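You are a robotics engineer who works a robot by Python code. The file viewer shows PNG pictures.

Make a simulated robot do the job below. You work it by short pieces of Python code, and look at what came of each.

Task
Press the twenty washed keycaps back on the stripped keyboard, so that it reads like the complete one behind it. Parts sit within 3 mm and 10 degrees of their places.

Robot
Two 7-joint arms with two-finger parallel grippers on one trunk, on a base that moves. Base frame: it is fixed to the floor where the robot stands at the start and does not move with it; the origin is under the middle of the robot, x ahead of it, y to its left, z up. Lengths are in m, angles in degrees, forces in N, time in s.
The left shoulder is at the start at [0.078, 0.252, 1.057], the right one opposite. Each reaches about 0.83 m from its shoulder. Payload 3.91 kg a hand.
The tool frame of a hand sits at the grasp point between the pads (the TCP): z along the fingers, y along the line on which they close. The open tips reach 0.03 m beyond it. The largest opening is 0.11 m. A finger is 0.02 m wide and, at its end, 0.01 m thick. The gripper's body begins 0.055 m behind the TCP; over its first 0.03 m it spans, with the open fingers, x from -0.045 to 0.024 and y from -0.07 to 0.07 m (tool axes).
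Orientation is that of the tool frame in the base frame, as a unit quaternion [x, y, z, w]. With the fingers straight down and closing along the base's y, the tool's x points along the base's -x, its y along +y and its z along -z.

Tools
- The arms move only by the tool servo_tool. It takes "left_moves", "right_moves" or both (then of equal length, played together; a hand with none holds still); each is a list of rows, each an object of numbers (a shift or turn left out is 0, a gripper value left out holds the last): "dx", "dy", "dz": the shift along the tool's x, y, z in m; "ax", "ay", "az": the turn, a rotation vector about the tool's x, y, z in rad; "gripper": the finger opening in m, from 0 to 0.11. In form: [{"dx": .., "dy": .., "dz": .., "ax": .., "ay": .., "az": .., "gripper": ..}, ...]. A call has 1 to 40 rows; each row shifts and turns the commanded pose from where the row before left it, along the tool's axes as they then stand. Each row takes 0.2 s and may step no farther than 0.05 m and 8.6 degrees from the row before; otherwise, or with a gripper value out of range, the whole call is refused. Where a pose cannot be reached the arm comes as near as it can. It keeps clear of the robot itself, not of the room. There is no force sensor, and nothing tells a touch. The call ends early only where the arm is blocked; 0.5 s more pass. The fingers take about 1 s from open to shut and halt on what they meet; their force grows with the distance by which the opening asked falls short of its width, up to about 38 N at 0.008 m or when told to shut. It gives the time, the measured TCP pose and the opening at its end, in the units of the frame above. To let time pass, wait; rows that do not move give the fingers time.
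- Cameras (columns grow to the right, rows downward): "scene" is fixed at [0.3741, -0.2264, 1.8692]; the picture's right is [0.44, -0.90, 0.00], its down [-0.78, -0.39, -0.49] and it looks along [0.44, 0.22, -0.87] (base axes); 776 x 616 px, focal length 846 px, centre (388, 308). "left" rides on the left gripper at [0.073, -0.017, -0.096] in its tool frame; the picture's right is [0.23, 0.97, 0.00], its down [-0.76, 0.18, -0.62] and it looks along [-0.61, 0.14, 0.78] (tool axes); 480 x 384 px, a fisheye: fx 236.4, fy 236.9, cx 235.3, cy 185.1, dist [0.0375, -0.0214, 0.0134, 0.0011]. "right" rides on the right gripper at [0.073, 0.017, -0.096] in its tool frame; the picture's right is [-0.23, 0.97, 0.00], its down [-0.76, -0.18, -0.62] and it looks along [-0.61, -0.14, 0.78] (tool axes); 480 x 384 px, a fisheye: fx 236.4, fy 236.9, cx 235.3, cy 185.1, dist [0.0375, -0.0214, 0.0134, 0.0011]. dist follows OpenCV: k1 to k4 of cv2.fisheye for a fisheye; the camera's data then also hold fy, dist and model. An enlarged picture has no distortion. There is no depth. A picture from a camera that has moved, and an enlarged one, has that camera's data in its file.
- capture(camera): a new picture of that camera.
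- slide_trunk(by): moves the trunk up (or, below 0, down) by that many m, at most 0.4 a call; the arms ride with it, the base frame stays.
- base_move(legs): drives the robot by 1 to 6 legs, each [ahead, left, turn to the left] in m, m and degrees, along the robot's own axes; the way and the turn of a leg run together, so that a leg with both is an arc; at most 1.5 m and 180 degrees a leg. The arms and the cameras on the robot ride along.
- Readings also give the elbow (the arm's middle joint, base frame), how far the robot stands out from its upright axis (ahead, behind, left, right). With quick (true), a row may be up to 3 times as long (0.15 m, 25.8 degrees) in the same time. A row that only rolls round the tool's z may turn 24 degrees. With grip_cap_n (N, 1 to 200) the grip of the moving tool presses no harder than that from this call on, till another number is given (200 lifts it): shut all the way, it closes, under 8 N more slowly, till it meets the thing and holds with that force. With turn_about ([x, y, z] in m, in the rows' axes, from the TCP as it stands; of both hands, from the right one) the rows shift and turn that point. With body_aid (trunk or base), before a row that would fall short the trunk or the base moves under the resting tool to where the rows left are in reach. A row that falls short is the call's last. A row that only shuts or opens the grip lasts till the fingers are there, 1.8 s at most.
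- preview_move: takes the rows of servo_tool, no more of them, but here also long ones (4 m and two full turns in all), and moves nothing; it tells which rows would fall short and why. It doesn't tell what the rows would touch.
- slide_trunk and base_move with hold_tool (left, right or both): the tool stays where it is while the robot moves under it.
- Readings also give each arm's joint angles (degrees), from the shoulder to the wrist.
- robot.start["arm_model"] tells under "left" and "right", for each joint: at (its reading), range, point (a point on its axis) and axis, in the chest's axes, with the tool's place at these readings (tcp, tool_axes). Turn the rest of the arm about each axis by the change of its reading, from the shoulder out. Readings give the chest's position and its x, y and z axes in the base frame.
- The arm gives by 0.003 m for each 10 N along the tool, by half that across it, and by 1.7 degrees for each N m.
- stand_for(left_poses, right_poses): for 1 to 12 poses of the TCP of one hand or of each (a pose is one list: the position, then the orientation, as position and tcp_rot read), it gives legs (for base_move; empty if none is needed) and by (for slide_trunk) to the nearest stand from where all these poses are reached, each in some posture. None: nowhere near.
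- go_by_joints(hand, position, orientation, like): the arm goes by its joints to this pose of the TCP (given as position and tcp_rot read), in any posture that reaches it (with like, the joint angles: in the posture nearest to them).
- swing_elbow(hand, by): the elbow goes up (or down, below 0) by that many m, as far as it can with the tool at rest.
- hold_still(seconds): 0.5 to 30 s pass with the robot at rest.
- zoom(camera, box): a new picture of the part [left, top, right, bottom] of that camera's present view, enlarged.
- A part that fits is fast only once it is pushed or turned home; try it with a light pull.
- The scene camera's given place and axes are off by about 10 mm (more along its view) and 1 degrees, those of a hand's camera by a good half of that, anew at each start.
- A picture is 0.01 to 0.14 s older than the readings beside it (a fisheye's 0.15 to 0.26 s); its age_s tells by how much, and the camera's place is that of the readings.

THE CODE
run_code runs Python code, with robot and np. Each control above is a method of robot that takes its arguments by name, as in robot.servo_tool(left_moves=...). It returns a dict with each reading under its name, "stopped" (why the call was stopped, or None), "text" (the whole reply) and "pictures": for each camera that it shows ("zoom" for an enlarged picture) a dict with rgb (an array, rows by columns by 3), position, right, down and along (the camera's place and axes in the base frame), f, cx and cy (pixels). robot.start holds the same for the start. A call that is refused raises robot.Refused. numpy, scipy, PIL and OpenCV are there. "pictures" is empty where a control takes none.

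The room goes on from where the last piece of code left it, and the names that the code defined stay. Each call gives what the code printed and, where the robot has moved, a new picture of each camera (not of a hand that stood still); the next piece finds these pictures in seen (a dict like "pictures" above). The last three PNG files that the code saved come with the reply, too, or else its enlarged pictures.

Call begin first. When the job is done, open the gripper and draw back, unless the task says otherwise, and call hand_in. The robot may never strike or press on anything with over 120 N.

Request:
begin()

```text
The code runs in /workdir/runs/start0.
t: 0.0
left_position: [0.3271, 0.1627, 1.124]
left_tcp_rot: [0.0, 1.0, -0.001, 0.0]
left_opening: 0.1099
left_joint angles: [142.2, 37.5, -59.3, 120.9, -51.2, 115.1, -83.1]
left_elbow: [0.3384, 0.4342, 1.1651]
right_position: [0.3415, -0.1303, 1.1065]
right_tcp_rot: [0.0, 1.0, 0.0, 0.0]
right_opening: 0.1102
right_joint angles: [138.0, 31.2, -59.0, 119.2, -56.6, 115.2, -80.6]
right_elbow: [0.3598, -0.3997, 1.1553]
trunk travel left (down, up): [-0.32, 0.194]
robot x, y, heading: [-0.0009, -0.0008, 0.1]
stands out: [0.431, 0.312, 0.51, 0.477]
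chest position: [0.06, 0.0002, 1.0683]
chest axes: [[0.843, 0.0, -0.5379], [0.0, 1.0, 0.0], [0.5379, 0.0, 0.843]]
at 0 s; pictures: scene, right, left
```

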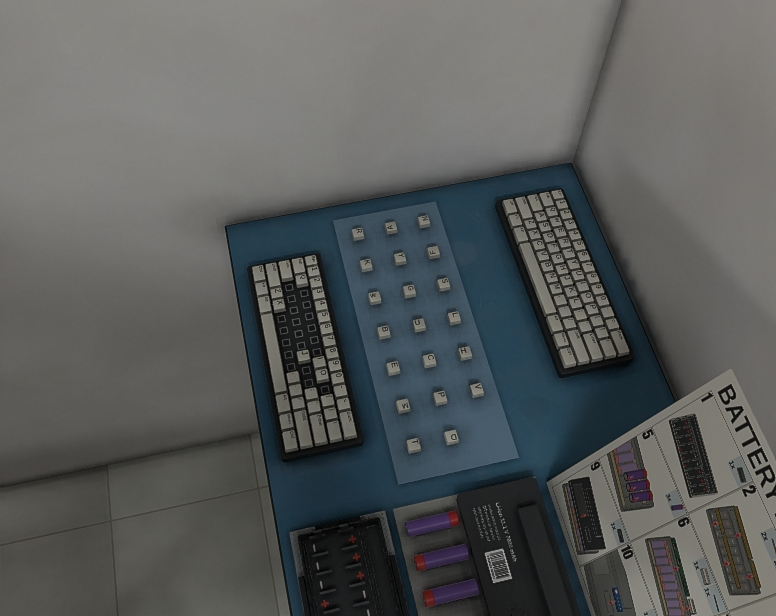

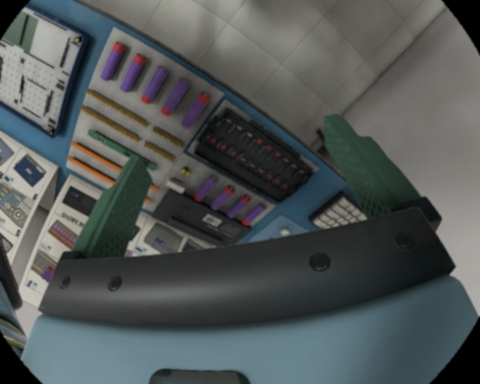

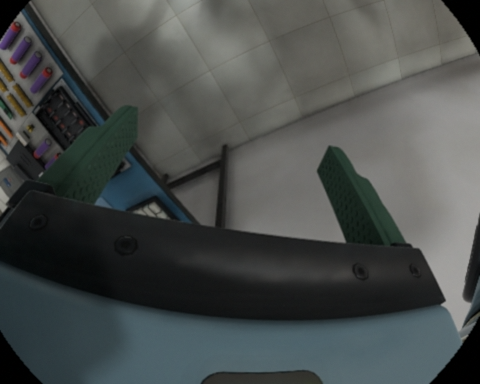

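```python
import pickle, json
print(robot.start.keys())
for k,v in robot.start.items():
    if k not in ('pictures','text'): print(k, v)
for c,p in robot.start['pictures'].items():
    print(c,{k:v for k,v in p.items() if k!='rgb'})
a=robot.zoom(camera='scene',box=[230,235,400,475])
b=robot.zoom(camera='scene',box=[330,190,530,480])
c=robot.zoom(camera='scene',box=[480,170,650,390])
for z in (a,b,c):
    print({k:(v if k!='rgb' else v.shape) for k,v in z['pictures']['zoom'].items()})
```

```text
dict_keys(['stopped', 'text', 't', 'left_position', 'left_tcp_rot', 'left_opening', 'left_joint angles', 'left_elbow', 'right_position', 'right_tcp_rot', 'right_opening', 'right_joint angles', 'right_elbow', 'trunk travel left (down, up)', 'robot x, y, heading', 'stands out', 'chest position', 'chest axes', 'pictures', 'arm_model'])
stopped None
t 0.0
left_position [0.3271, 0.1627, 1.124]
left_tcp_rot [0.0, 1.0, -0.001, 0.0]
left_opening 0.1099
left_joint angles [142.2, 37.5, -59.3, 120.9, -51.2, 115.1, -83.1]
left_elbow [0.3384, 0.4342, 1.1651]
right_position [0.3415, -0.1303, 1.1065]
right_tcp_rot [0.0, 1.0, 0.0, 0.0]
right_opening 0.1102
right_joint angles [138.0, 31.2, -59.0, 119.2, -56.6, 115.2, -80.6]
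right_elbow [0.3598, -0.3997, 1.1553]
trunk travel left (down, up) [-0.32, 0.194]
robot x, y, heading [-0.0009, -0.0008, 0.1]
stands out [0.431, 0.312, 0.51, 0.477]
chest position [0.06, 0.0002, 1.0683]
chest axes [[0.843, 0.0, -0.5379], [0.0, 1.0, 0.0], [0.5379, 0.0, 0.843]]
arm_model {'left': {'at': [142.17, 37.53, -59.3, 120.93, -51.25, 115.14, -83.11], 'range': [[-66.0, 170.0], [-23.0, 147.0], [-147.0, 147.0], [2.0, 144.0], [-164.0, 164.0], [-115.0, 115.0], [-172.0, 172.0]], 'point': [[0.02, 0.182, 0.0], [0.02, 0.252, 0.0], [0.0686, 0.3128, 0.0625], [0.1794, 0.4343, 0.2303], [0.1592, 0.3511, 0.2872], [0.0923, 0.1635, 0.3502], [0.1218, 0.1634, 0.3038]], 'axis': [[0.0, -1.0, 0.0], [-0.7898, 0.0, 0.6133], [-0.4864, -0.6091, -0.6264], [0.8699, -0.4049, -0.2818], [0.3203, 0.898, -0.3015], [0.837, -0.1193, 0.534], [-0.5377, 0.0018, 0.8432]], 'slides': [False, False, False, False, False, False, False], 'tcp': [0.1944, 0.1632, 0.19], 'tool_axes': [[-0.8432, -0.0007, -0.5377], [0.0003, 1.0, -0.0019], [0.5377, -0.0018, -0.8432]]}, 'right': {'at': [137.96, 31.21, -59.01, 119.2, -56.61, 115.16, -80.61], 'range': [[-66.0, 170.0], [-23.0, 147.0], [-147.0, 147.0], [2.0, 144.0], [-164.0, 164.0], [-115.0, 115.0], [-172.0, 172.0]], 'point': [[0.02, -0.182, 0.0], [0.02, -0.252, 0.0], [0.0772, -0.3037, 0.0634], [0.208, -0.4025, 0.2316], [0.187, -0.3175, 0.2856], [0.1132, -0.131, 0.3439], [0.1428, -0.131, 0.2975]], 'axis': [[0.0, -1.0, 0.0], [0.7427, 0.0, -0.6696], [0.5727, -0.5182, 0.6352], [-0.8154, -0.4404, 0.3759], [-0.3536, 0.8928, 0.279], [-0.8315, -0.1634, -0.531], [0.5382, 0.0003, -0.8428]], 'slides': [False, False, False, False, False, False, False], 'tcp': [0.2154, -0.131, 0.1837], 'tool_axes': [[-0.8428, -0.0003, -0.5382], [-0.0004, 1.0, 0.0001], [0.5382, 0.0003, -0.8428]]}}
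scene {'position': array([ 0.3741, -0.2264,  1.8692]), 'right': array([ 0.4442, -0.8959,  0.    ]), 'down': array([-0.7801, -0.3868, -0.4917]), 'along': array([ 0.4405,  0.2184, -0.8708]), 'f': 846.2, 'cx': 388.0, 'cy': 308.0, 'age_s': 0.094}
right {'position': array([ 0.2689, -0.1139,  1.2032]), 'right': array([0.2269, 0.9739, 0.0016]), 'down': array([ 0.7615, -0.1784,  0.6231]), 'along': array([ 0.6071, -0.1402, -0.7821]), 'f': 236.4, 'cx': 235.3, 'cy': 185.1, 'fy': 236.9, 'dist': array([ 0.0375, -0.0214,  0.0134,  0.0011]), 'model': 'fisheye', 'age_s': 0.206}
left {'position': array([0.255 , 0.1461, 1.219 ]), 'right': array([-2.275e-01,  9.738e-01,  3.000e-04]), 'down': array([0.7617, 0.1777, 0.623 ]), 'along': array([ 0.6066,  0.142 , -0.7822]), 'f': 236.4, 'cx': 235.3, 'cy': 185.1, 'fy': 236.9, 'dist': array([ 0.0375, -0.0214,  0.0134,  0.0011]), 'model': 'fisheye', 'age_s': 0.2}
{'position': array([ 0.3741, -0.2264,  1.8692]), 'right': array([ 0.4442, -0.8959,  0.    ]), 'down': array([-0.7801, -0.3868, -0.4917]), 'along': array([ 0.4405,  0.2184, -0.8708]), 'f': 2172.0, 'cx': 575.4, 'cy': 187.4, 'age_s': 0.094, 'rgb': (616, 776, 3)}
{'position': array([ 0.3741, -0.2264,  1.8692]), 'right': array([ 0.4442, -0.8959,  0.    ]), 'down': array([-0.7801, -0.3868, -0.4917]), 'along': array([ 0.4405,  0.2184, -0.8708]), 'f': 1797.5, 'cx': 298.8, 'cy': 250.6, 'age_s': 0.094, 'rgb': (616, 776, 3)}
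{'position': array([ 0.3741, -0.2264,  1.8692]), 'right': array([ 0.4442, -0.8959,  0.    ]), 'down': array([-0.7801, -0.3868, -0.4917]), 'along': array([ 0.4405,  0.2184, -0.8708]), 'f': 2369.4, 'cx': -107.6, 'cy': 386.4, 'age_s': 0.094, 'rgb': (616, 776, 3)}
at 0 s; pictures: 002_zoom.png, 003_zoom.png, 004_zoom.png
```

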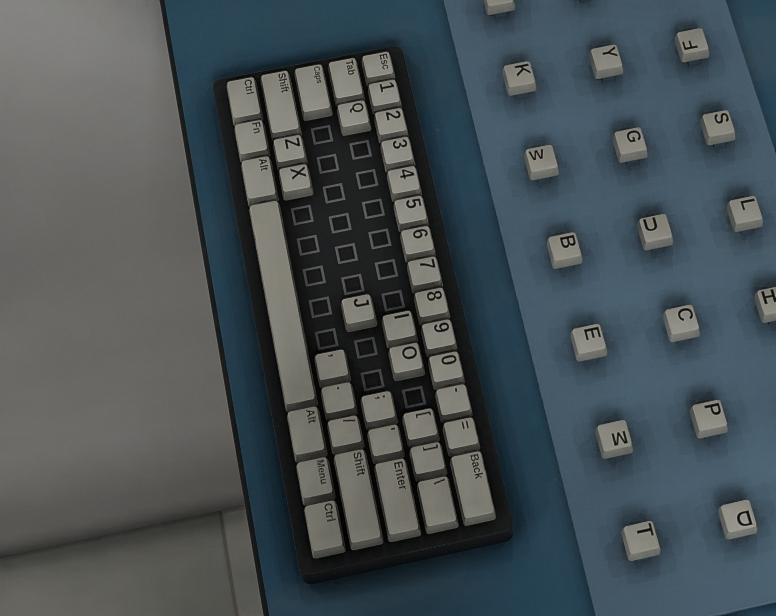

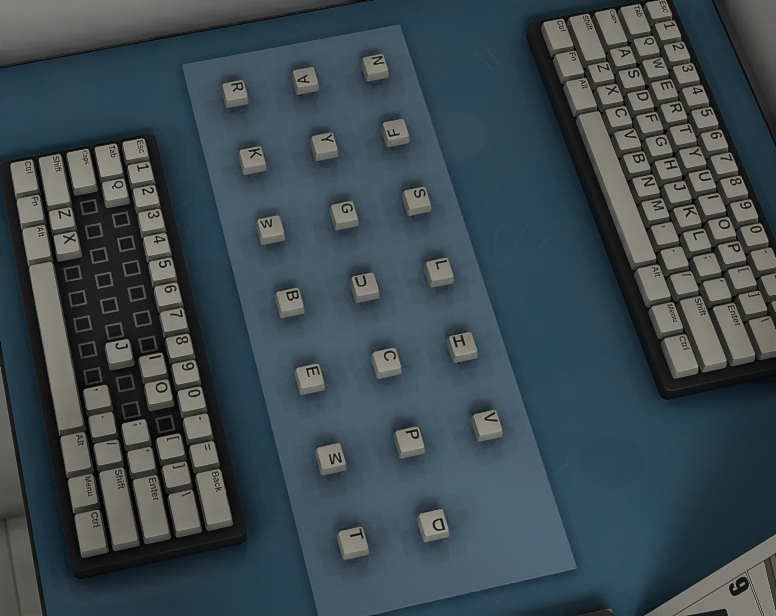

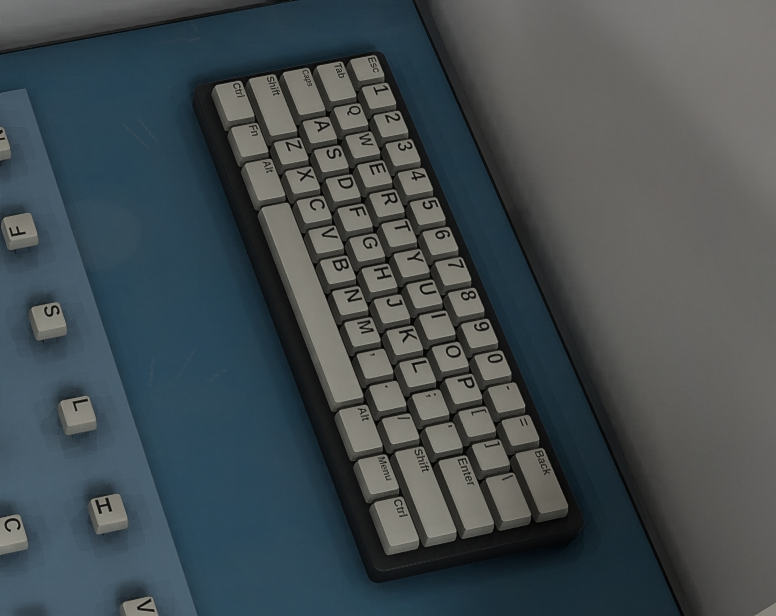

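```python
import cv2
from PIL import Image
S=robot.start['pictures']['scene']
def ray(p,u,v):
    if p.get('model')=='fisheye':
        K=np.array([[p['f'],0,p['cx']],[0,p['fy'],p['cy']],[0,0,1]])
        x,y=cv2.fisheye.undistortPoints(np.array([[[u,v]]],float),K,np.array(p['dist']))[0,0]
    else:
        x=(u-p['cx'])/p['f'];y=(v-p['cy'])/p['f']
    d=x*np.array(p['right'])+y*np.array(p['down'])+np.array(p['along'])
    return d/np.linalg.norm(d)
def hit(p,u,v,z):
    d=ray(p,u,v);o=np.array(p['position'])
    return o+d*(z-o[2])/d[2]
np.set_printoptions(precision=4,suppress=True,linewidth=150)
za=a['pictures']['zoom']
for z in (0.7,0.75,0.8,0.85,0.9):
    p1=hit(za,384,94,z);p2=hit(za,461,435,z)
    print(z,p1,p2,np.linalg.norm(p1-p2)/11, np.degrees(np.arctan2(*(p2-p1)[1::-1])))
for n,uv in dict(tFL=(226,226),tBL=(573,163),tF2=(290,615),kb1=(248,262),kb2=(282,458),R=(358,233),N=(424,220),T=(414,444),D=(452,437),ref=(565,280),manual=(548,483),man2=(733,369)).items():
    print(n,hit(S,*uv,0.8))
z1=robot.zoom(camera='scene',box=[335,200,485,320])
z2=robot.zoom(camera='scene',box=[345,275,495,395])
z3=robot.zoom(camera='scene',box=[360,345,510,465])
```

```text
0.7 [0.9726 0.2057 0.7   ] [0.7881 0.053  0.7   ] 0.02176817834116813 -140.39204497703858
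0.75 [0.947  0.1872 0.75  ] [0.7704 0.0411 0.75  ] 0.02083727779630121 -140.39204497703858
0.8 [0.9214 0.1687 0.8   ] [0.7527 0.0291 0.8   ] 0.01990637725143428 -140.39204497703858
0.85 [0.8958 0.1502 0.85  ] [0.735  0.0172 0.85  ] 0.01897547670656736 -140.39204497703858
0.9 [0.8702 0.1318 0.9   ] [0.7173 0.0052 0.9   ] 0.01804457616170044 -140.39204497703858
tFL [0.934  0.3287 0.8   ]
tBL [ 1.2866 -0.1057  0.8   ]
tF2 [ 0.4822 -0.0411  0.8   ]
kb1 [0.8927 0.2646 0.8   ]
kb2 [0.6493 0.0661 0.8   ]
R [1.0125 0.1413 0.8   ]
N [1.0792 0.0612 0.8   ]
T [ 0.7442 -0.0815  0.8   ]
D [ 0.7756 -0.1228  0.8   ]
ref [ 1.0738 -0.1716  0.8   ]
manual [ 0.7734 -0.2605  0.8   ]
man2 [ 1.0411 -0.4326  0.8   ]
at 0 s; pictures: 005_zoom.png, 006_zoom.png, 007_zoom.png
```

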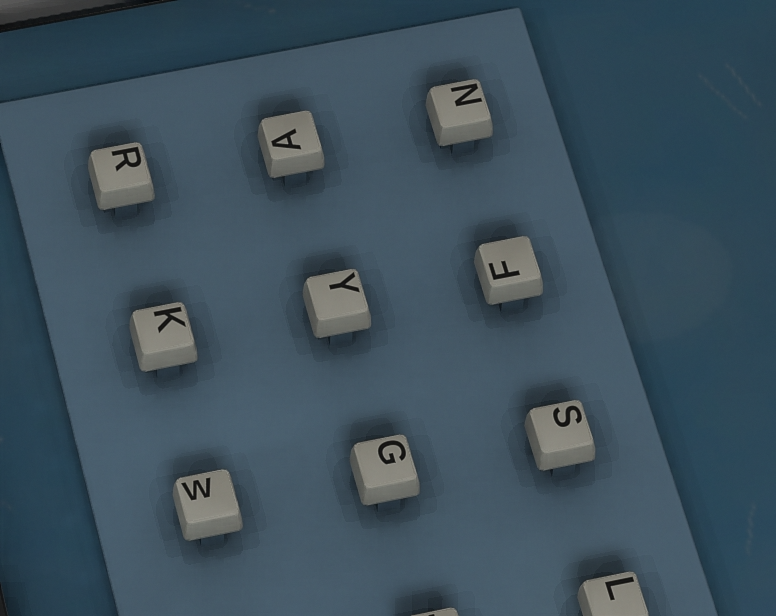

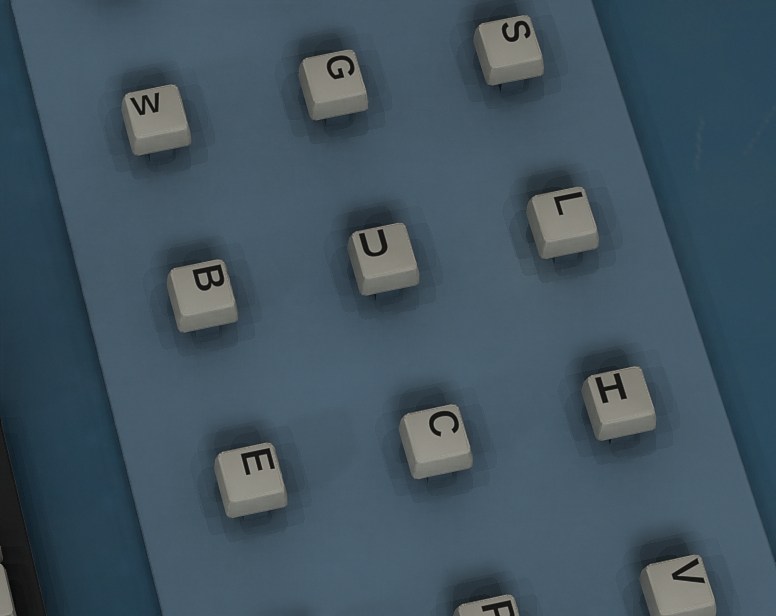

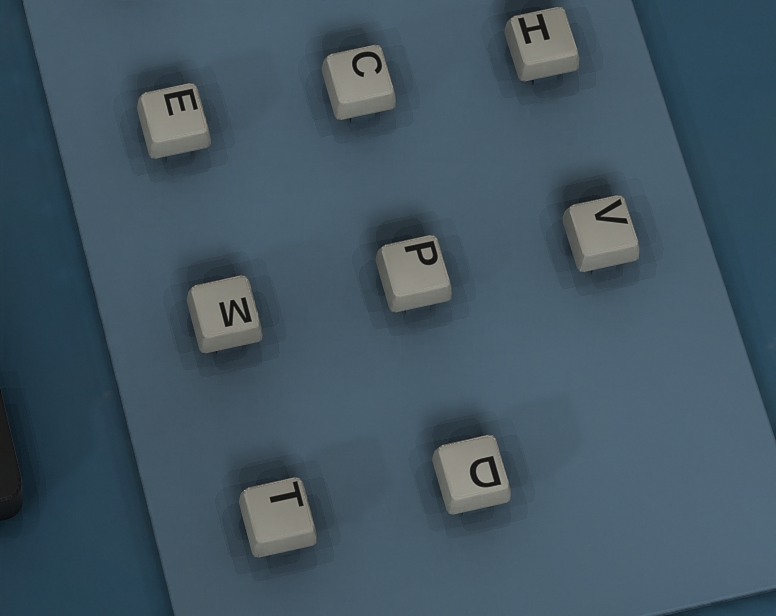

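```python
import time
th=np.radians(39.5);Uv=np.array([np.cos(th),np.sin(th),0]);Vv=np.array([np.sin(th),-np.cos(th),0])
def UV(p): return np.array([p@Uv,p@Vv,p[2]])
for uv in [(0,487),(130,461),(255,433)]: print('wall',UV(hit(S,*uv,0)))
for z in (0.8,0.83):
  for n,uv in dict(tFL=(226,226),tBL=(573,163),tF2=(290,615),kb1=(248,262),kb2=(282,458),R=(358,233),N=(424,220),T=(414,444),D=(452,437),ref=(565,280),manual=(548,483),man2=(733,369)).items():
    print(n,UV(hit(S,*uv,z)))
Rr=robot.start['pictures']['right'];Ll=robot.start['pictures']['left']
print(UV(hit(Ll,224,146,0)),UV(hit(Ll,400,75,0)),UV(hit(Ll,166,180,0)))
z1=robot.zoom(camera='scene',box=[385,295,455,350])
z2=robot.zoom(camera='scene',box=[250,265,350,345])
z3=robot.zoom(camera='scene',box=[260,330,360,410])
```

```text
wall [ 0.9185 -0.3096  0.    ]
wall [ 0.9135 -0.0178  0.    ]
wall [0.9159 0.2728 0.    ]
tFL [0.9298 0.3404 0.8   ]
tBL [0.9256 0.8999 0.8   ]
tF2 [0.3459 0.3384 0.8   ]
kb1 [0.8572 0.3636 0.8   ]
kb2 [0.5431 0.362  0.8   ]
R [0.8711 0.535  0.8   ]
N [0.8717 0.6392 0.8   ]
T [0.5224 0.5363 0.8   ]
D [0.5204 0.5881 0.8   ]
ref [0.7194 0.8154 0.8   ]
manual [0.4311 0.6929 0.8   ]
man2 [0.5282 0.996  0.8   ]
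tFL [0.9078 0.3425 0.83  ]
tBL [0.9037 0.8863 0.83  ]
tF2 [0.3403 0.3405 0.83  ]
kb1 [0.8372 0.365  0.83  ]
kb2 [0.5319 0.3634 0.83  ]
R [0.8507 0.5316 0.83  ]
N [0.8513 0.6328 0.83  ]
T [0.5118 0.5328 0.83  ]
D [0.5099 0.5832 0.83  ]
ref [0.7033 0.8041 0.83  ]
manual [0.423  0.6851 0.83  ]
man2 [0.5175 0.9797 0.83  ]
[0.868  0.4095 0.    ] [ 0.8576 -0.7238  0.    ] [0.9165 0.8737 0.    ]
at 0 s; pictures: 008_zoom.png, 009_zoom.png, 010_zoom.png
```

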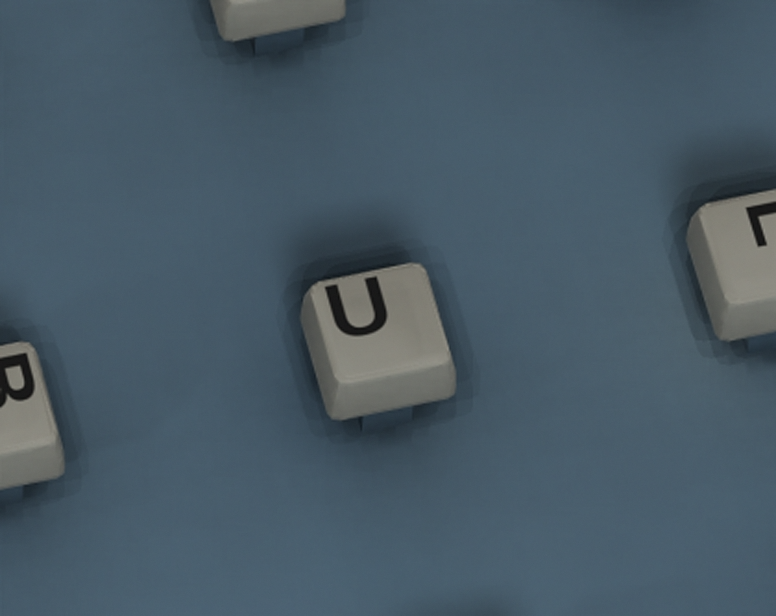

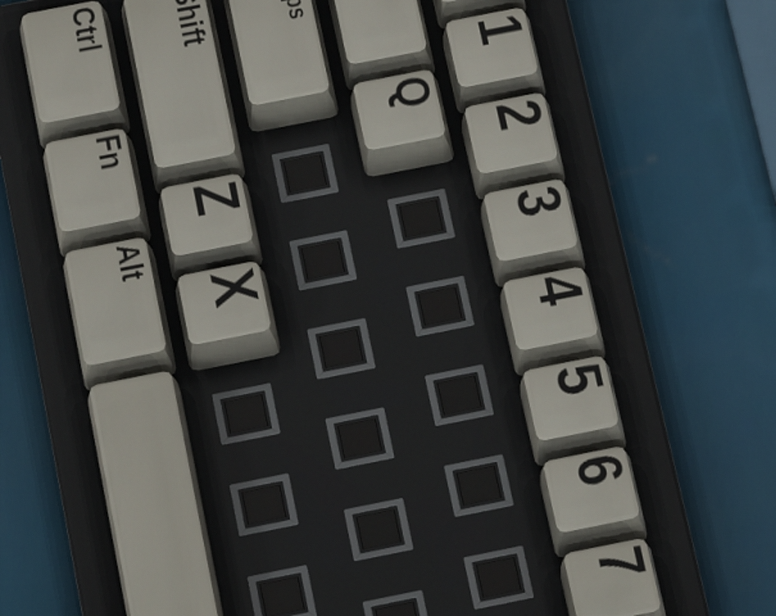

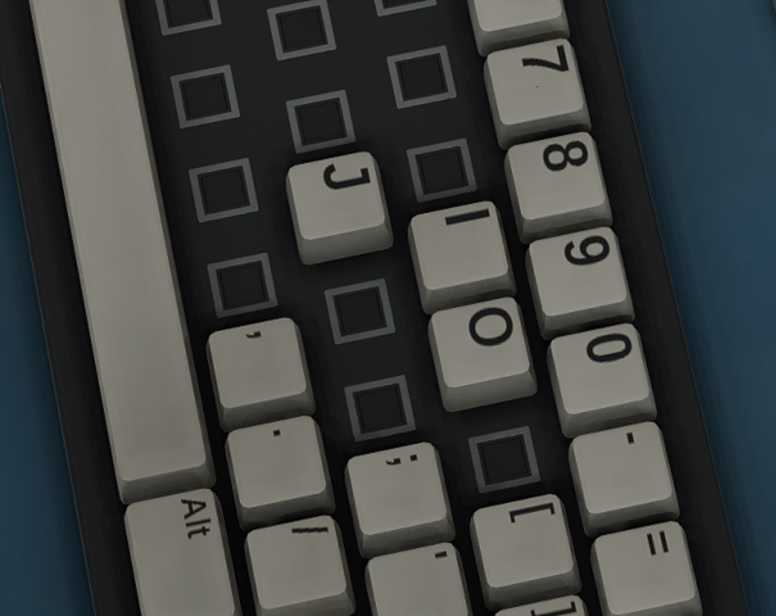

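```python
from scipy.spatial.transform import Rotation as Rot
from scipy.optimize import least_squares
AM=robot.start['arm_model']
def fk(hand,q,chestp,chestR):
    m=AM[hand];R=np.eye(3);t=np.zeros(3);pts=[]
    for i in range(7):
        p=np.array(m['point'][i]);ax=np.array(m['axis'][i]);ax=ax/np.linalg.norm(ax)
        pts.append(chestR@(R@p+t)+chestp)
        Ri=Rot.from_rotvec(ax*np.radians(q[i]-m['at'][i])).as_matrix()
        ti=p-Ri@p
        t=R@ti+t;R=R@Ri
    tcp=chestR@(R@np.array(m['tcp'])+t)+chestp
    Rt=chestR@R@np.array(m['tool_axes']).T
    return tcp,Rt,pts
st=robot.start
cp=np.array(st['chest position']);cR=np.array(st['chest axes']).T
print(fk('left',st['left_joint angles'],cp,cR))
def W(u,v,z): return u*Uv+v*Vv+np.array([0,0,z])
def Rdown(phi):
    # phi: direction (deg) of the tool's +x (camera side) in base frame
    x=np.array([np.cos(np.radians(phi)),np.sin(np.radians(phi)),0]);z=np.array([0,0,-1.]);y=np.cross(z,x)
    return np.array([x,y,z]).T
def pose7(p,R): return list(map(float,p))+list(map(float,Rot.from_matrix(R).as_quat()))
PH_negU=39.5+180;PH_negV=129.5;PH_U=39.5;PH_V=-50.5
P=[pose7(W(u,v,z),Rdown(PH_negU)) for u,v in [(0.84,0.53),(0.84,0.63),(0.51,0.53),(0.51,0.58),(0.78,0.40),(0.60,0.42)] for z in (0.88,0.95)]
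r=robot.stand_for(left_poses=P);print(r['text'])
r=robot.stand_for(right_poses=P);print(r['text'])
```

```text
(array([0.3259, 0.1631, 1.1241]), array([[-1.    , -0.0004, -0.0008],
       [-0.0004,  1.    , -0.0025],
       [ 0.0008, -0.0025, -1.    ]]), [array([0.0769, 0.1822, 1.0575]), array([0.0769, 0.2522, 1.0575]), array([0.1515, 0.313 , 1.0841]), array([0.3351, 0.4344, 1.1661]), array([0.3487, 0.3512, 1.225 ]), array([0.3261, 0.1636, 1.3141]), array([0.326 , 0.1634, 1.2591])])
legs: [[0.375, 0.075, 0.0], [0.0, 0.0, -30.0]]
by: 0.0
legs: [[0.375, 0.15, 0.0], [0.0, 0.0, 30.0]]
by: -0.2
at 0 s; pictures: scene
```

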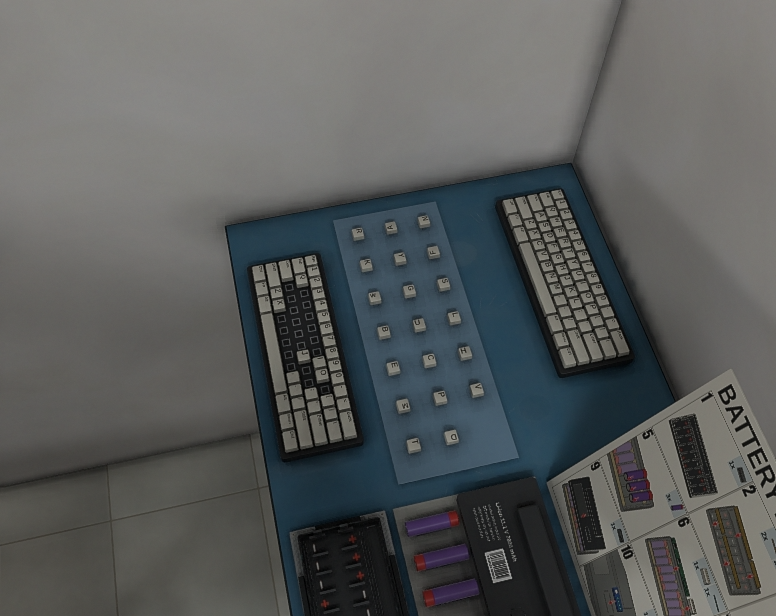

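```python
LAST=dict(robot.start)
def upd(r):
    LAST.update({k:v for k,v in r.items() if k!='pictures'})
    if r.get('stopped'): print('STOPPED:',r['stopped'])
    return r
def cur(hand='left'):
    return np.array(LAST[hand+'_position'],float),Rot.from_quat(LAST[hand+'_tcp_rot']).as_matrix()
def mkrows(p0,R0,p1,R1,step=0.04,astep=8.0,n=None):
    rv=Rot.from_matrix(R0.T@R1).as_rotvec()
    if n is None:
        n=max(1,int(np.ceil(np.linalg.norm(p1-p0)/step)),int(np.ceil(np.degrees(np.linalg.norm(rv))/astep)))
    rows=[];R=R0.copy()
    for i in range(n):
        d=R.T@((p1-p0)/n)
        rows.append(dict(dx=float(d[0]),dy=float(d[1]),dz=float(d[2]),ax=float(rv[0]/n),ay=float(rv[1]/n),az=float(rv[2]/n)))
        R=R@Rot.from_rotvec(rv/n).as_matrix()
    return rows
def servo(hand,rows,**kw):
    return upd(robot.servo_tool(**{hand+'_moves':rows},**kw))
p0,R0=cur()
R1=R0@Rot.from_euler('y',40,degrees=True).as_matrix()
print(R1[:,2])
rows=mkrows(p0,R0,p0+np.array([0.1,0,-0.03]),R1)
print(robot.preview_move(left_moves=rows)['text'])
r=servo('left',rows);print(r['text'])
```

```text
[-0.6428 -0.0015 -0.766 ]
every row is in reach
t: 1.5
left_position: [0.4269, 0.1626, 1.0956]
left_tcp_rot: [-0.001, 0.939, -0.001, -0.344]
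left_opening: 0.1099
left_joint angles: [154.7, 29.0, -106.9, 84.5, -28.0, 115.5, -119.3]
left_elbow: [0.3449, 0.3896, 1.2142]
right_position: [0.3416, -0.1304, 1.1064]
right_tcp_rot: [0.0, 1.0, 0.0, 0.0]
right_opening: 0.1102
right_joint angles: [137.9, 31.2, -59.0, 119.2, -56.6, 115.1, -80.6]
right_elbow: [0.3612, -0.4023, 1.1522]
left joints allow a turn about the tool's z of: [50.0, -300.0]
trunk travel left (down, up): [-0.32, 0.194]
robot x, y, heading: [-0.0009, -0.0008, 0.1]
stands out: [0.613, 0.312, 0.464, 0.477]
chest position: [0.0601, 0.0001, 1.0686]
chest axes: [[0.8431, 0.0001, -0.5377], [-0.0001, 1.0, 0.0001], [0.5377, 0.0, 0.8431]]
at 2 s; pictures: scene, left
```

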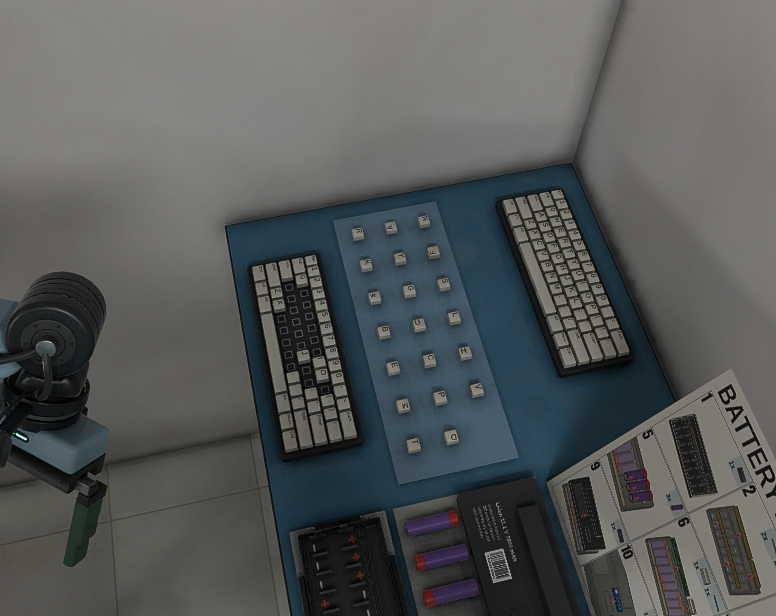

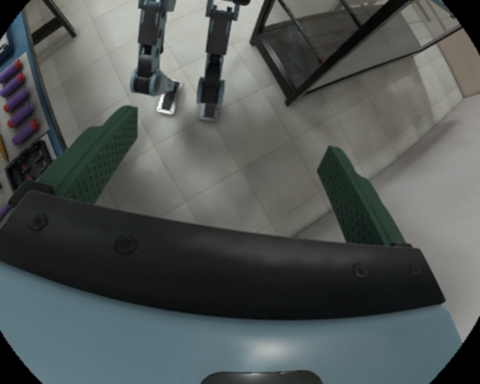

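```python
Lp=seen['left']
for n,uv in dict(toeL=(208,120),toeR=(165,113),cab1=(289,104),cab2=(251,42),cab3=(440,45),wall=(300,225),wall2=(400,145)).items():
    p=hit(Lp,*uv,0);print(n,p,UV(p))
z=robot.zoom(camera='left',box=[100,0,330,150])
def ik(hand,p,R,chestp,chestR,q0,wsw=None):
    lo,hi=np.array(AM[hand]['range']).T
    def f(q):
        t,Rt,pts=fk(hand,q,chestp,chestR)
        e=[*(t-p)*100,*Rot.from_matrix(R.T@Rt).as_rotvec()*20]
        if wsw is not None: e.append((pts[3][2]-wsw)*1)
        else: e+=list((q-q0)*1e-3)
        return e
    s=least_squares(f,np.clip(q0,lo+0.1,hi-0.1),bounds=(lo,hi))
    t,Rt,pts=fk(hand,s.x,chestp,chestR)
    return s.x,np.linalg.norm(t-p),pts
def chest_at(u,v,head):
    Rz=Rot.from_euler('z',head,degrees=True).as_matrix()
    return W(u,v,0)+Rz@cp,Rz@cR
q0=np.array(st['left_joint angles'])
for (u,v,h) in [(0.30,0.10,-50.5),(0.33,0.12,-40)]:
    c1,c2=chest_at(u,v,h)
    print('stand',u,v,h)
    for (a_,b_) in [(0.84,0.53),(0.84,0.63),(0.51,0.53),(0.78,0.40),(0.60,0.42)]:
        for ez in (0.9,1.0,1.3):
            q,e,pts=ik('left',W(a_,b_,0.88),Rdown(PH_negU),c1,c2,q0,ez)
            print(a_,b_,np.round(q),round(e,4),UV(pts[3]))
```

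```text
toeL [0.0686 0.116  0.    ] [ 0.1267 -0.0458  0.    ]
toeR [ 0.0725 -0.1168  0.    ] [-0.0183  0.1363  0.    ]
cab1 [-0.1304  0.5434  0.    ] [ 0.245  -0.5022  0.    ]
cab2 [-0.4807  0.2628  0.    ] [-0.2038 -0.5086  0.    ]
cab3 [-1.3932  2.14    0.    ] [ 0.2862 -2.5375  0.    ]
wall [0.5339 0.7169 0.    ] [ 0.868  -0.2136  0.    ]
wall2 [-0.108   1.4284  0.    ] [ 0.8253 -1.1709  0.    ]
stand 0.3 0.1 -50.5
0.84 0.53 [  52.   68.    2.  101. -108.  115.  -80.] 0.0 [0.8603 0.2468 0.9488]
0.84 0.53 [ 54.  78. -10. 100. -99. 104. -77.] 0.0 [0.8768 0.2316 1.    ]
0.84 0.53 [ 170.   86. -138.  101.  -87.   89.  -77.] 0.0 [0.8825 0.2244 1.0762]
0.84 0.63 [  83.   56.  -22.   77. -121.  115.  -88.] 0.0 [0.8221 0.3445 0.9539]
0.84 0.63 [  95.   65.  -46.   77. -106.  105.  -84.] 0.0 [0.8439 0.3294 1.    ]
0.84 0.63 [ 161.   61. -147.   77.  -67.   73.  -86.] 0.0 [0.8345 0.3313 1.1476]
0.51 0.53 [  92.   44.  -52.  124. -100.  115.  -19.] 0.0 [0.7648 0.4088 0.9448]
0.51 0.53 [106.  49. -68. 124. -94. 104. -18.] 0.0 [0.7853 0.4093 1.    ]
0.51 0.53 [ 170.   32. -146.  124.  -65.   51.  -28.] 0.0 [0.7149 0.3919 1.2549]
0.78 0.4 [ 170.  112. -124.  131.  -95.  109.  -66.] 0.0 [0.8706 0.1215 0.9725]
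0.78 0.4 [ 157.  109. -114.  131.  -93.  103.  -66.] 0.0 [0.8755 0.115  1.    ]
0.78 0.4 [ 34. 140. -37. 131. -58.  39. -82.] 0.0 [0.7815 0.1942 1.3   ]
0.6 0.42 [ 67.  64. -24. 144. -92. 115. -23.] 0.0041 [0.8457 0.2882 0.9428]
0.6 0.42 [ 79.  71. -39. 144. -89. 106. -23.] 0.0041 [0.8617 0.2827 0.9891]
0.6 0.42 [ 170.   72. -139.  144.  -83.   78.  -25.] 0.0041 [0.8628 0.2754 1.1316]
stand 0.33 0.12 -40
0.84 0.53 [  79.   58.  -29.  101. -108.  115.  -74.] 0.0 [0.8913 0.2508 0.9487]
0.84 0.53 [ 94.  66. -51. 101. -99. 104. -71.] 0.0 [0.9092 0.2375 1.    ]
0.84 0.53 [ 167.   61. -147.  101.  -72.   71.  -74.] 0.0 [0.8955 0.2411 1.1634]
0.84 0.63 [  94.   42.  -35.   76. -121.  115.  -84.] 0.0 [0.8436 0.3438 0.9543]
0.84 0.63 [ 104.   50.  -57.   76. -106.  105.  -79.] 0.0 [0.867  0.3306 1.    ]
0.84 0.63 [ 155.   41. -147.   76.  -56.   66.  -85.] 0.0 [0.8387 0.3406 1.1773]
0.51 0.53 [  99.   26.  -61.  116. -102.  115.  -19.] 0.0 [0.7667 0.4117 0.946 ]
0.51 0.53 [110.  30. -73. 116. -96. 104. -17.] 0.0 [0.7875 0.4144 1.    ]
0.51 0.53 [ 170.   10. -143.  116.  -48.   42.  -37.] 0.0 [0.6729 0.3804 1.2853]
0.78 0.4 [ 45.  68.   1. 133. -97. 115. -57.] 0.0 [0.9061 0.1483 0.9434]
0.78 0.4 [ 46.  79.  -6. 133. -92. 103. -56.] 0.0 [0.9208 0.1344 1.    ]
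0.78 0.4 [ 170.   88. -136.  133.  -88.   90.  -56.] 0.0 [0.9253 0.1277 1.0685]
0.6 0.42 [ 89.  48. -50. 141. -94. 115. -16.] 0.0 [0.8597 0.3129 0.942 ]
0.6 0.42 [104.  54. -67. 141. -91. 103. -16.] 0.0 [0.8796 0.3097 1.    ]
0.6 0.42 [ 170.   42. -140.  141.  -77.   57.  -21.] 0.0 [0.8332 0.3004 1.233 ]
at 2 s; pictures: 017_zoom.png
```

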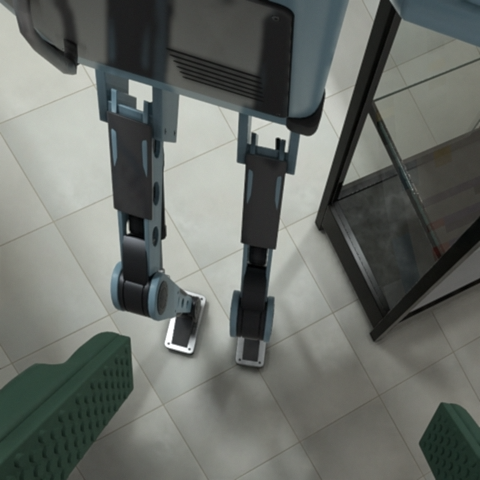

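```python
p0,R0=cur()
r=servo('left',mkrows(p0,R0,np.array([0.33,0.16,1.10]),Rdown(180)))
r=upd(robot.base_move(legs=[[0,0,-38]]))
print(r['robot x, y, heading'])
tgt=W(0.18,0.10,0);x,y,h=r['robot x, y, heading']
d=Rot.from_euler('z',-h,degrees=True).apply(tgt-np.array([x,y,0]));print(d)
r=upd(robot.base_move(legs=[[float(d[0]),float(d[1]),0]]));print(r['text'])
```

```text
[0.0009, 0.0003, -37.9]
[0.1363 0.1531 0.    ]
t: 7.7
left_position: [0.5606, -0.0387, 1.0976]
left_tcp_rot: [0.327, 0.945, -0.003, 0.003]
left_opening: 0.1099
left_joint angles: [161.0, 43.6, -85.9, 124.5, -49.6, 98.1, -95.2]
left_elbow: [0.7048, 0.229, 1.2221]
right_position: [0.389, -0.2749, 1.108]
right_tcp_rot: [0.326, 0.946, -0.001, 0.0]
right_opening: 0.1102
right_joint angles: [137.8, 31.3, -59.1, 119.3, -56.7, 115.1, -80.6]
right_elbow: [0.2366, -0.5023, 1.1528]
trunk travel left (down, up): [-0.321, 0.193]
robot x, y, heading: [0.2023, 0.0367, -37.9]
stands out: [0.431, 0.312, 0.525, 0.477]
chest position: [0.2466, 0.0003, 1.0696]
chest axes: [[0.6648, -0.5196, -0.5368], [0.6159, 0.7878, 0.0002], [0.4228, -0.3307, 0.8437]]
at 8 s; pictures: scene, right, left
```

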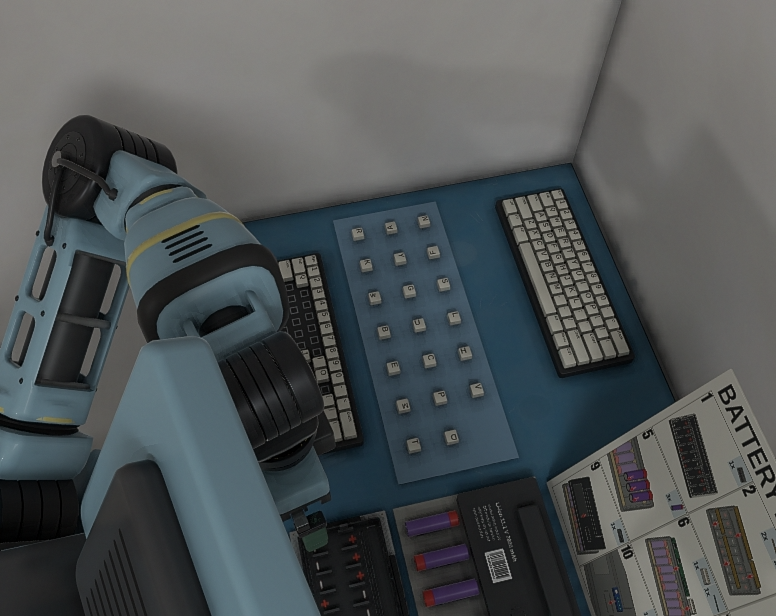

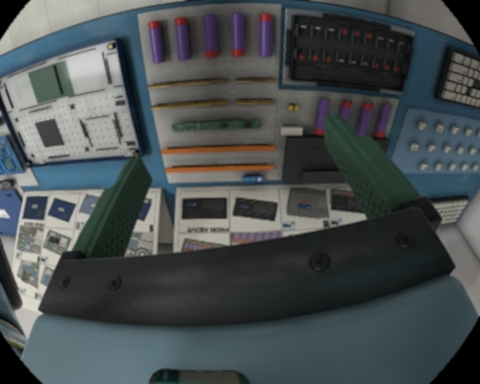

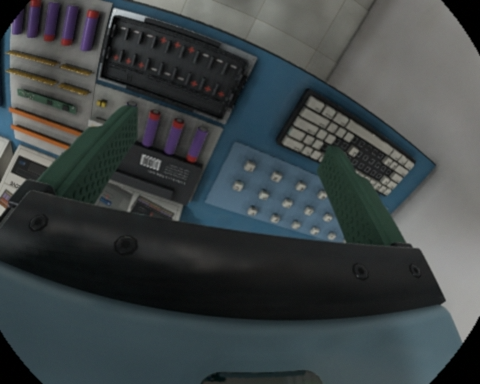

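```python
def show(hand='left'):
    p,R=cur(hand)
    x=R[:,0]
    print('t',LAST['t'],'UVz',UV(p),'phi',round(np.degrees(np.arctan2(x[1],x[0]))%360,2),'zaxis',R[:,2],'open',LAST[hand+'_opening'],'q',LAST[hand+'_joint angles'],'elbow',UV(np.array(LAST[hand+'_elbow'])))
p0,R0=cur()
R1=Rdown(PH_negU)@Rot.from_euler('y',45,degrees=True).as_matrix()
rows=mkrows(p0,R0,W(0.62,0.33,1.06),R1)
print(len(rows),robot.preview_move(left_moves=rows)['text'])
c1=np.array(LAST['chest position']);c2=np.array(LAST['chest axes']).T
for ez in (1.0,1.2):
    q,e,pts=ik('left',W(0.62,0.33,1.06),R1,c1,c2,np.array(LAST['left_joint angles']),ez);print(q,e,UV(pts[3]),UV(pts[5]))
```

```text
12 every row is in reach
[ 170.       94.4236 -110.0278  113.3925  -35.995   102.365   -64.8972] 4.241744353481401e-06 [0.7683 0.0555 1.0539] [0.7544 0.3301 1.1943]
[ 56.4336 116.8949 -19.318  113.3816 -19.7725  87.5492 -92.3882] 9.020201894459057e-13 [0.7275 0.0225 1.2   ] [0.7544 0.33   1.1943]
at 8 s; pictures: scene
```

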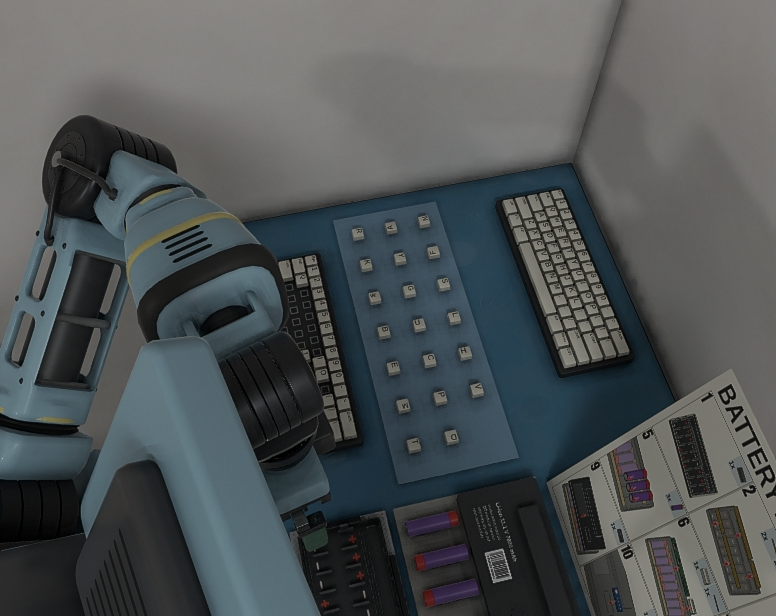

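```python
p0,R0=cur()
r=servo('left',mkrows(p0,R0,W(0.58,0.32,1.04),R1));show();print(r['text'])
```

```text
t 10.5 UVz [0.5811 0.3186 1.0402] phi 219.46 zaxis [-0.5451 -0.451  -0.7067] open 0.1099 q [141.6, 96.8, -84.8, 123.2, -35.3, 94.1, -63.9] elbow [0.7659 0.0401 1.0569]
t: 10.5
left_position: [0.651, 0.1238, 1.0402]
left_tcp_rot: [-0.312, 0.869, -0.13, -0.36]
left_opening: 0.1099
left_joint angles: [141.6, 96.8, -84.8, 123.2, -35.3, 94.1, -63.9]
left_elbow: [0.6165, 0.4562, 1.0569]
right_position: [0.3894, -0.2751, 1.1079]
right_tcp_rot: [0.326, 0.946, -0.001, 0.0]
right_opening: 0.1102
right_joint angles: [137.8, 31.3, -59.1, 119.3, -56.7, 115.1, -80.6]
right_elbow: [0.2371, -0.5006, 1.1514]
left joints allow a turn about the tool's z of: [110.0, -240.0]
trunk travel left (down, up): [-0.321, 0.193]
robot x, y, heading: [0.2025, 0.0367, -37.9]
stands out: [0.431, 0.312, 0.651, 0.477]
chest position: [0.247, 0.0002, 1.0695]
chest axes: [[0.6646, -0.5195, -0.5371], [0.6159, 0.7878, 0.0001], [0.4231, -0.3309, 0.8435]]
at 11 s; pictures: scene, left
```

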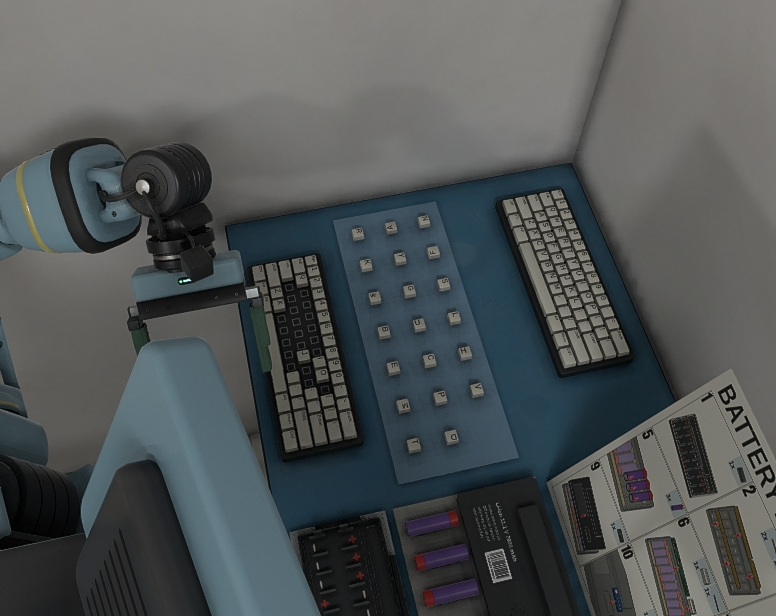

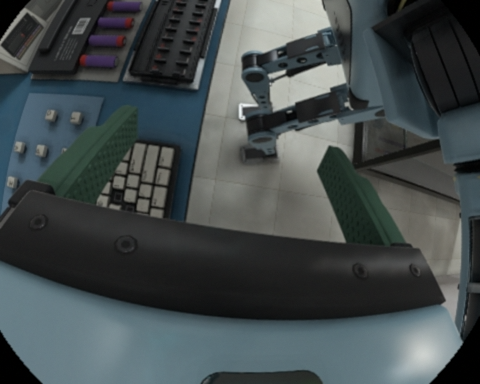

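```python
p0,R0=cur()
r=servo('left',mkrows(p0,R0,W(0.62,0.36,1.02),Rdown(PH_negU)));show()
tgt=W(0.195,0.17,0);x,y,h=r['robot x, y, heading']
d=Rot.from_euler('z',-h,degrees=True).apply(tgt-np.array([x,y,0]));print(d)
r=upd(robot.base_move(legs=[[float(d[0]),float(d[1]),0]]));print(r['text']);show()
```

```text
t 12.4 UVz [0.6189 0.3622 1.0184] phi 219.73 zaxis [ 0.0002 -0.0063 -1.    ] open 0.1099 q [144.8, 81.5, -83.7, 128.0, -68.8, 109.7, -51.8] elbow [0.774  0.1193 1.0957]
[ 0.0712 -0.0001  0.    ]
t: 13.7
left_position: [0.7648, 0.0707, 1.019]
left_tcp_rot: [-0.339, 0.941, 0.0, -0.001]
left_opening: 0.1099
left_joint angles: [144.8, 81.3, -83.7, 127.8, -68.8, 109.9, -51.8]
left_elbow: [0.7311, 0.3613, 1.0953]
right_position: [0.4457, -0.3185, 1.1072]
right_tcp_rot: [0.326, 0.946, -0.001, 0.0]
right_opening: 0.1102
right_joint angles: [137.4, 31.4, -59.2, 119.6, -57.0, 114.9, -80.7]
right_elbow: [0.2903, -0.5462, 1.1538]
trunk travel left (down, up): [-0.324, 0.191]
robot x, y, heading: [0.2558, -0.0052, -38.1]
stands out: [0.431, 0.311, 0.645, 0.478]
chest position: [0.3043, -0.0424, 1.0712]
chest axes: [[0.6654, -0.5202, -0.5354], [0.6159, 0.7878, 0.0], [0.4218, -0.3298, 0.8446]]
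t 13.7 UVz [0.6351 0.4319 1.019 ] phi 219.62 zaxis [-0.0019 -0.0007 -1.    ] open 0.1099 q [144.8, 81.3, -83.7, 127.8, -68.8, 109.9, -51.8] elbow [0.7939 0.1862 1.0953]
at 14 s; pictures: scene, right, left
```

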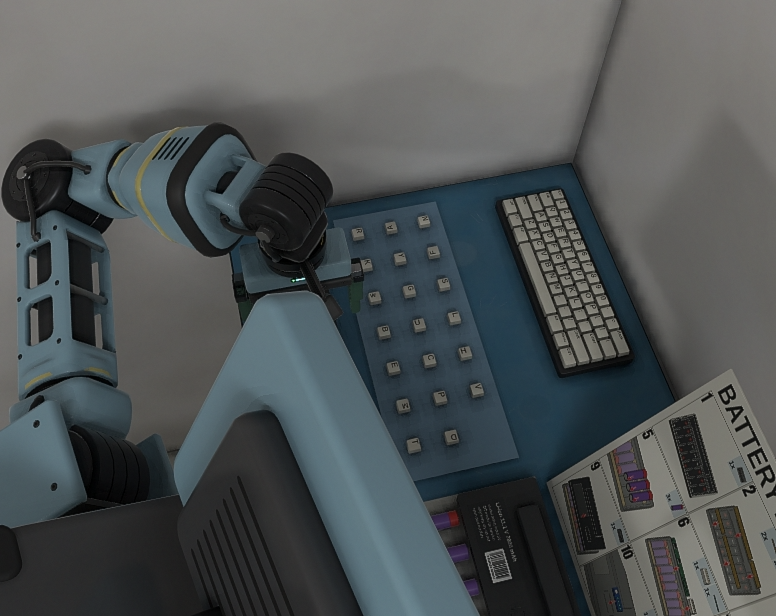

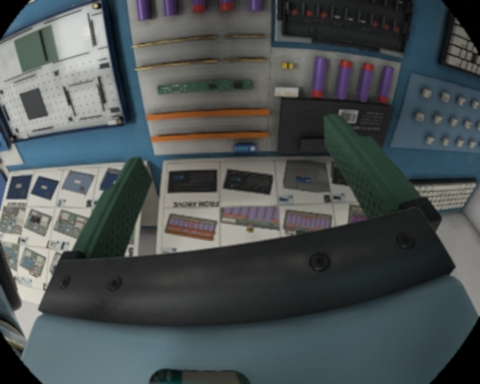

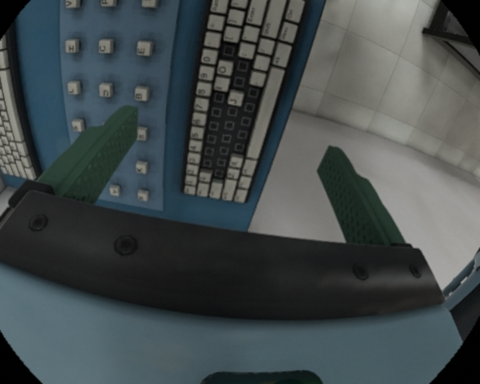

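```python
def tri(obs):
    A=np.zeros((3,3));b_=np.zeros(3)
    for p,u,v in obs:
        d=ray(p,u,v);M=np.eye(3)-np.outer(d,d);A+=M;b_+=M@np.array(p['position'])
    X=np.linalg.solve(A,b_)
    return X,[np.linalg.norm(np.cross(ray(p,u,v),X-np.array(p['position']))) for p,u,v in obs]
X,e=tri([(seen['left'],235,98),(za,358,307)]);print(UV(X),e)
p0,R0=cur()
rows=mkrows(p0,R0,W(0.69,0.41,0.94),Rdown(PH_negU));rows[0]['gripper']=0.04
r=servo('left',rows+[{}]*2);show()
z=robot.zoom(camera='left',box=[120,0,360,240])
print({k:v for k,v in z['pictures']['zoom'].items() if k!='rgb'})
print({k:v for k,v in r['pictures']['left'].items() if k!='rgb'})
```

```text
[0.6366 0.4236 0.8912] [np.float64(0.00804009031175883), np.float64(0.008040090311758867)]
t 15.0 UVz [0.6905 0.4094 0.9426] phi 219.62 zaxis [-0.0019 -0.0007 -1.    ] open 0.0399 q [135.4, 93.7, -88.2, 129.2, -81.0, 102.1, -66.0] elbow [0.7854 0.1235 1.0614]
{'position': array([0.7477, 0.065 , 1.0366]), 'right': array([-0.7954,  0.606 ,  0.0011]), 'down': array([0.4751, 0.6225, 0.6219]), 'along': array([ 0.3762,  0.4952, -0.7831]), 'f': 342.7, 'cx': 228.2, 'cy': 382.0, 'age_s': 0.221}
Traceback (most recent call last):
  File "code11", line 14, in <module>
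    print({k:v for k,v in r['pictures']['left'].items() if k!='rgb'})
                          ~~~~~~~~~~~~~^^^^^^^^
KeyError: 'left'
at 15 s; pictures: scene, left, 030_zoom.png
```

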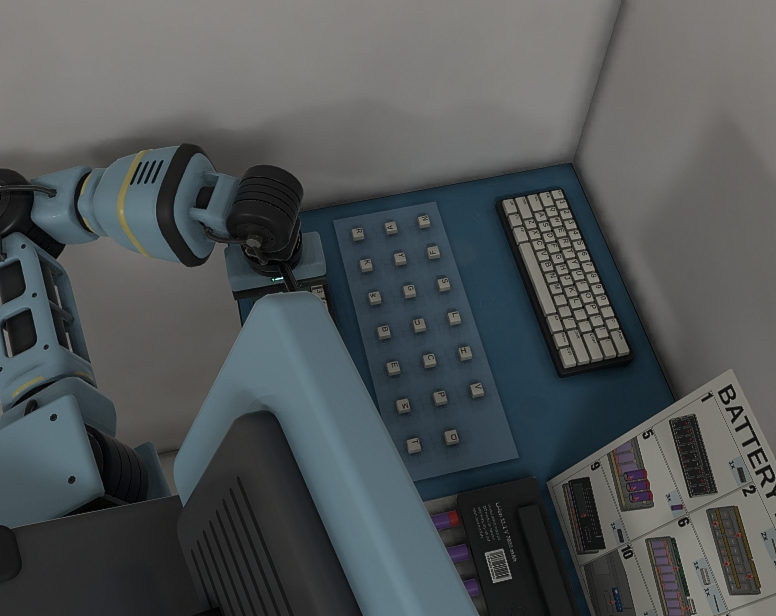

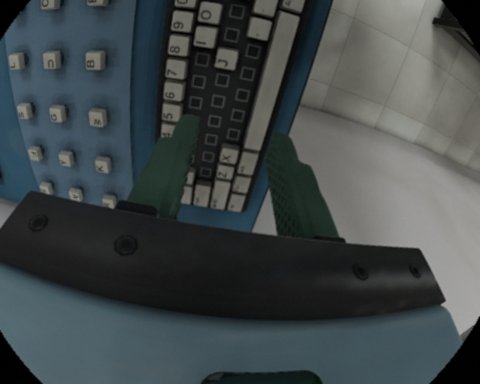

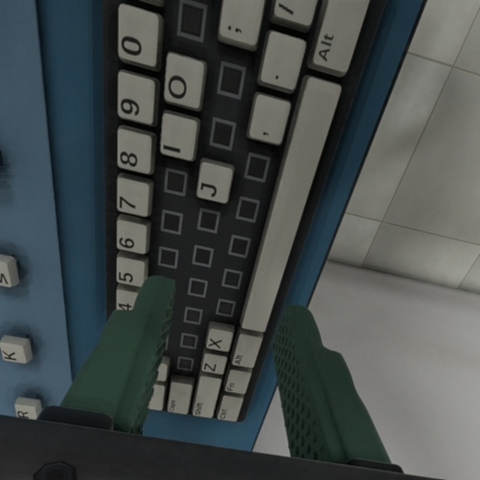

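```python
KEY={}
for i,ch in enumerate('QWERTYUIOP'): KEY[ch]=(2.0+i,1)
for i,ch in enumerate('ASDFGHJKL'): KEY[ch]=(2.25+i,0)
for i,ch in enumerate('ZXCVBNM'): KEY[ch]=(2.75+i,-1)
MISS=[k for k in KEY if k not in 'QIOJZX'];print(len(MISS))
zp=z['pictures']['zoom']
o=dict(P=(193,20),L=(231,78),K=(222,134),M=(256,167),U=(175,183),N=(248,208),H=(209,217),Y=(171,222),B=(240,244),G=(203,256),T=(168,258),V=(233,279),F=(197,288),C=(226,309),D=(193,316),S=(188,341),A=(185,364))
obj=np.array([[(KEY[k][0]-6.25)*0.01905,KEY[k][1]*0.01905,0] for k in o]);img=np.array(list(o.values()),float)
K=np.array([[zp['f'],0,zp['cx']],[0,zp['f'],zp['cy']],[0,0,1]])
ok,rv,tv=cv2.solvePnP(obj,img,K,None,flags=cv2.SOLVEPNP_IPPE)
Rc=np.array([zp['right'],zp['down'],zp['along']]).T
Rk=Rc@cv2.Rodrigues(rv)[0];pk=Rc@tv[:,0]+zp['position']
print(UV(pk),Rk,np.degrees(np.arctan2(Rk[1,0],Rk[0,0])))
print(np.abs(cv2.projectPoints(obj,rv,tv,K,None)[0][:,0]-img).max())
z=robot.zoom(camera='left',box=[180,30,260,110])
```

```text
20
[0.6842 0.4245 0.8416] [[-0.7569  0.6528 -0.0274]
 [-0.6534 -0.7564  0.03  ]
 [-0.0011  0.0406  0.9992]] -139.19730360252942
3.2301877587295564
at 15 s; pictures: 032_zoom.png
```

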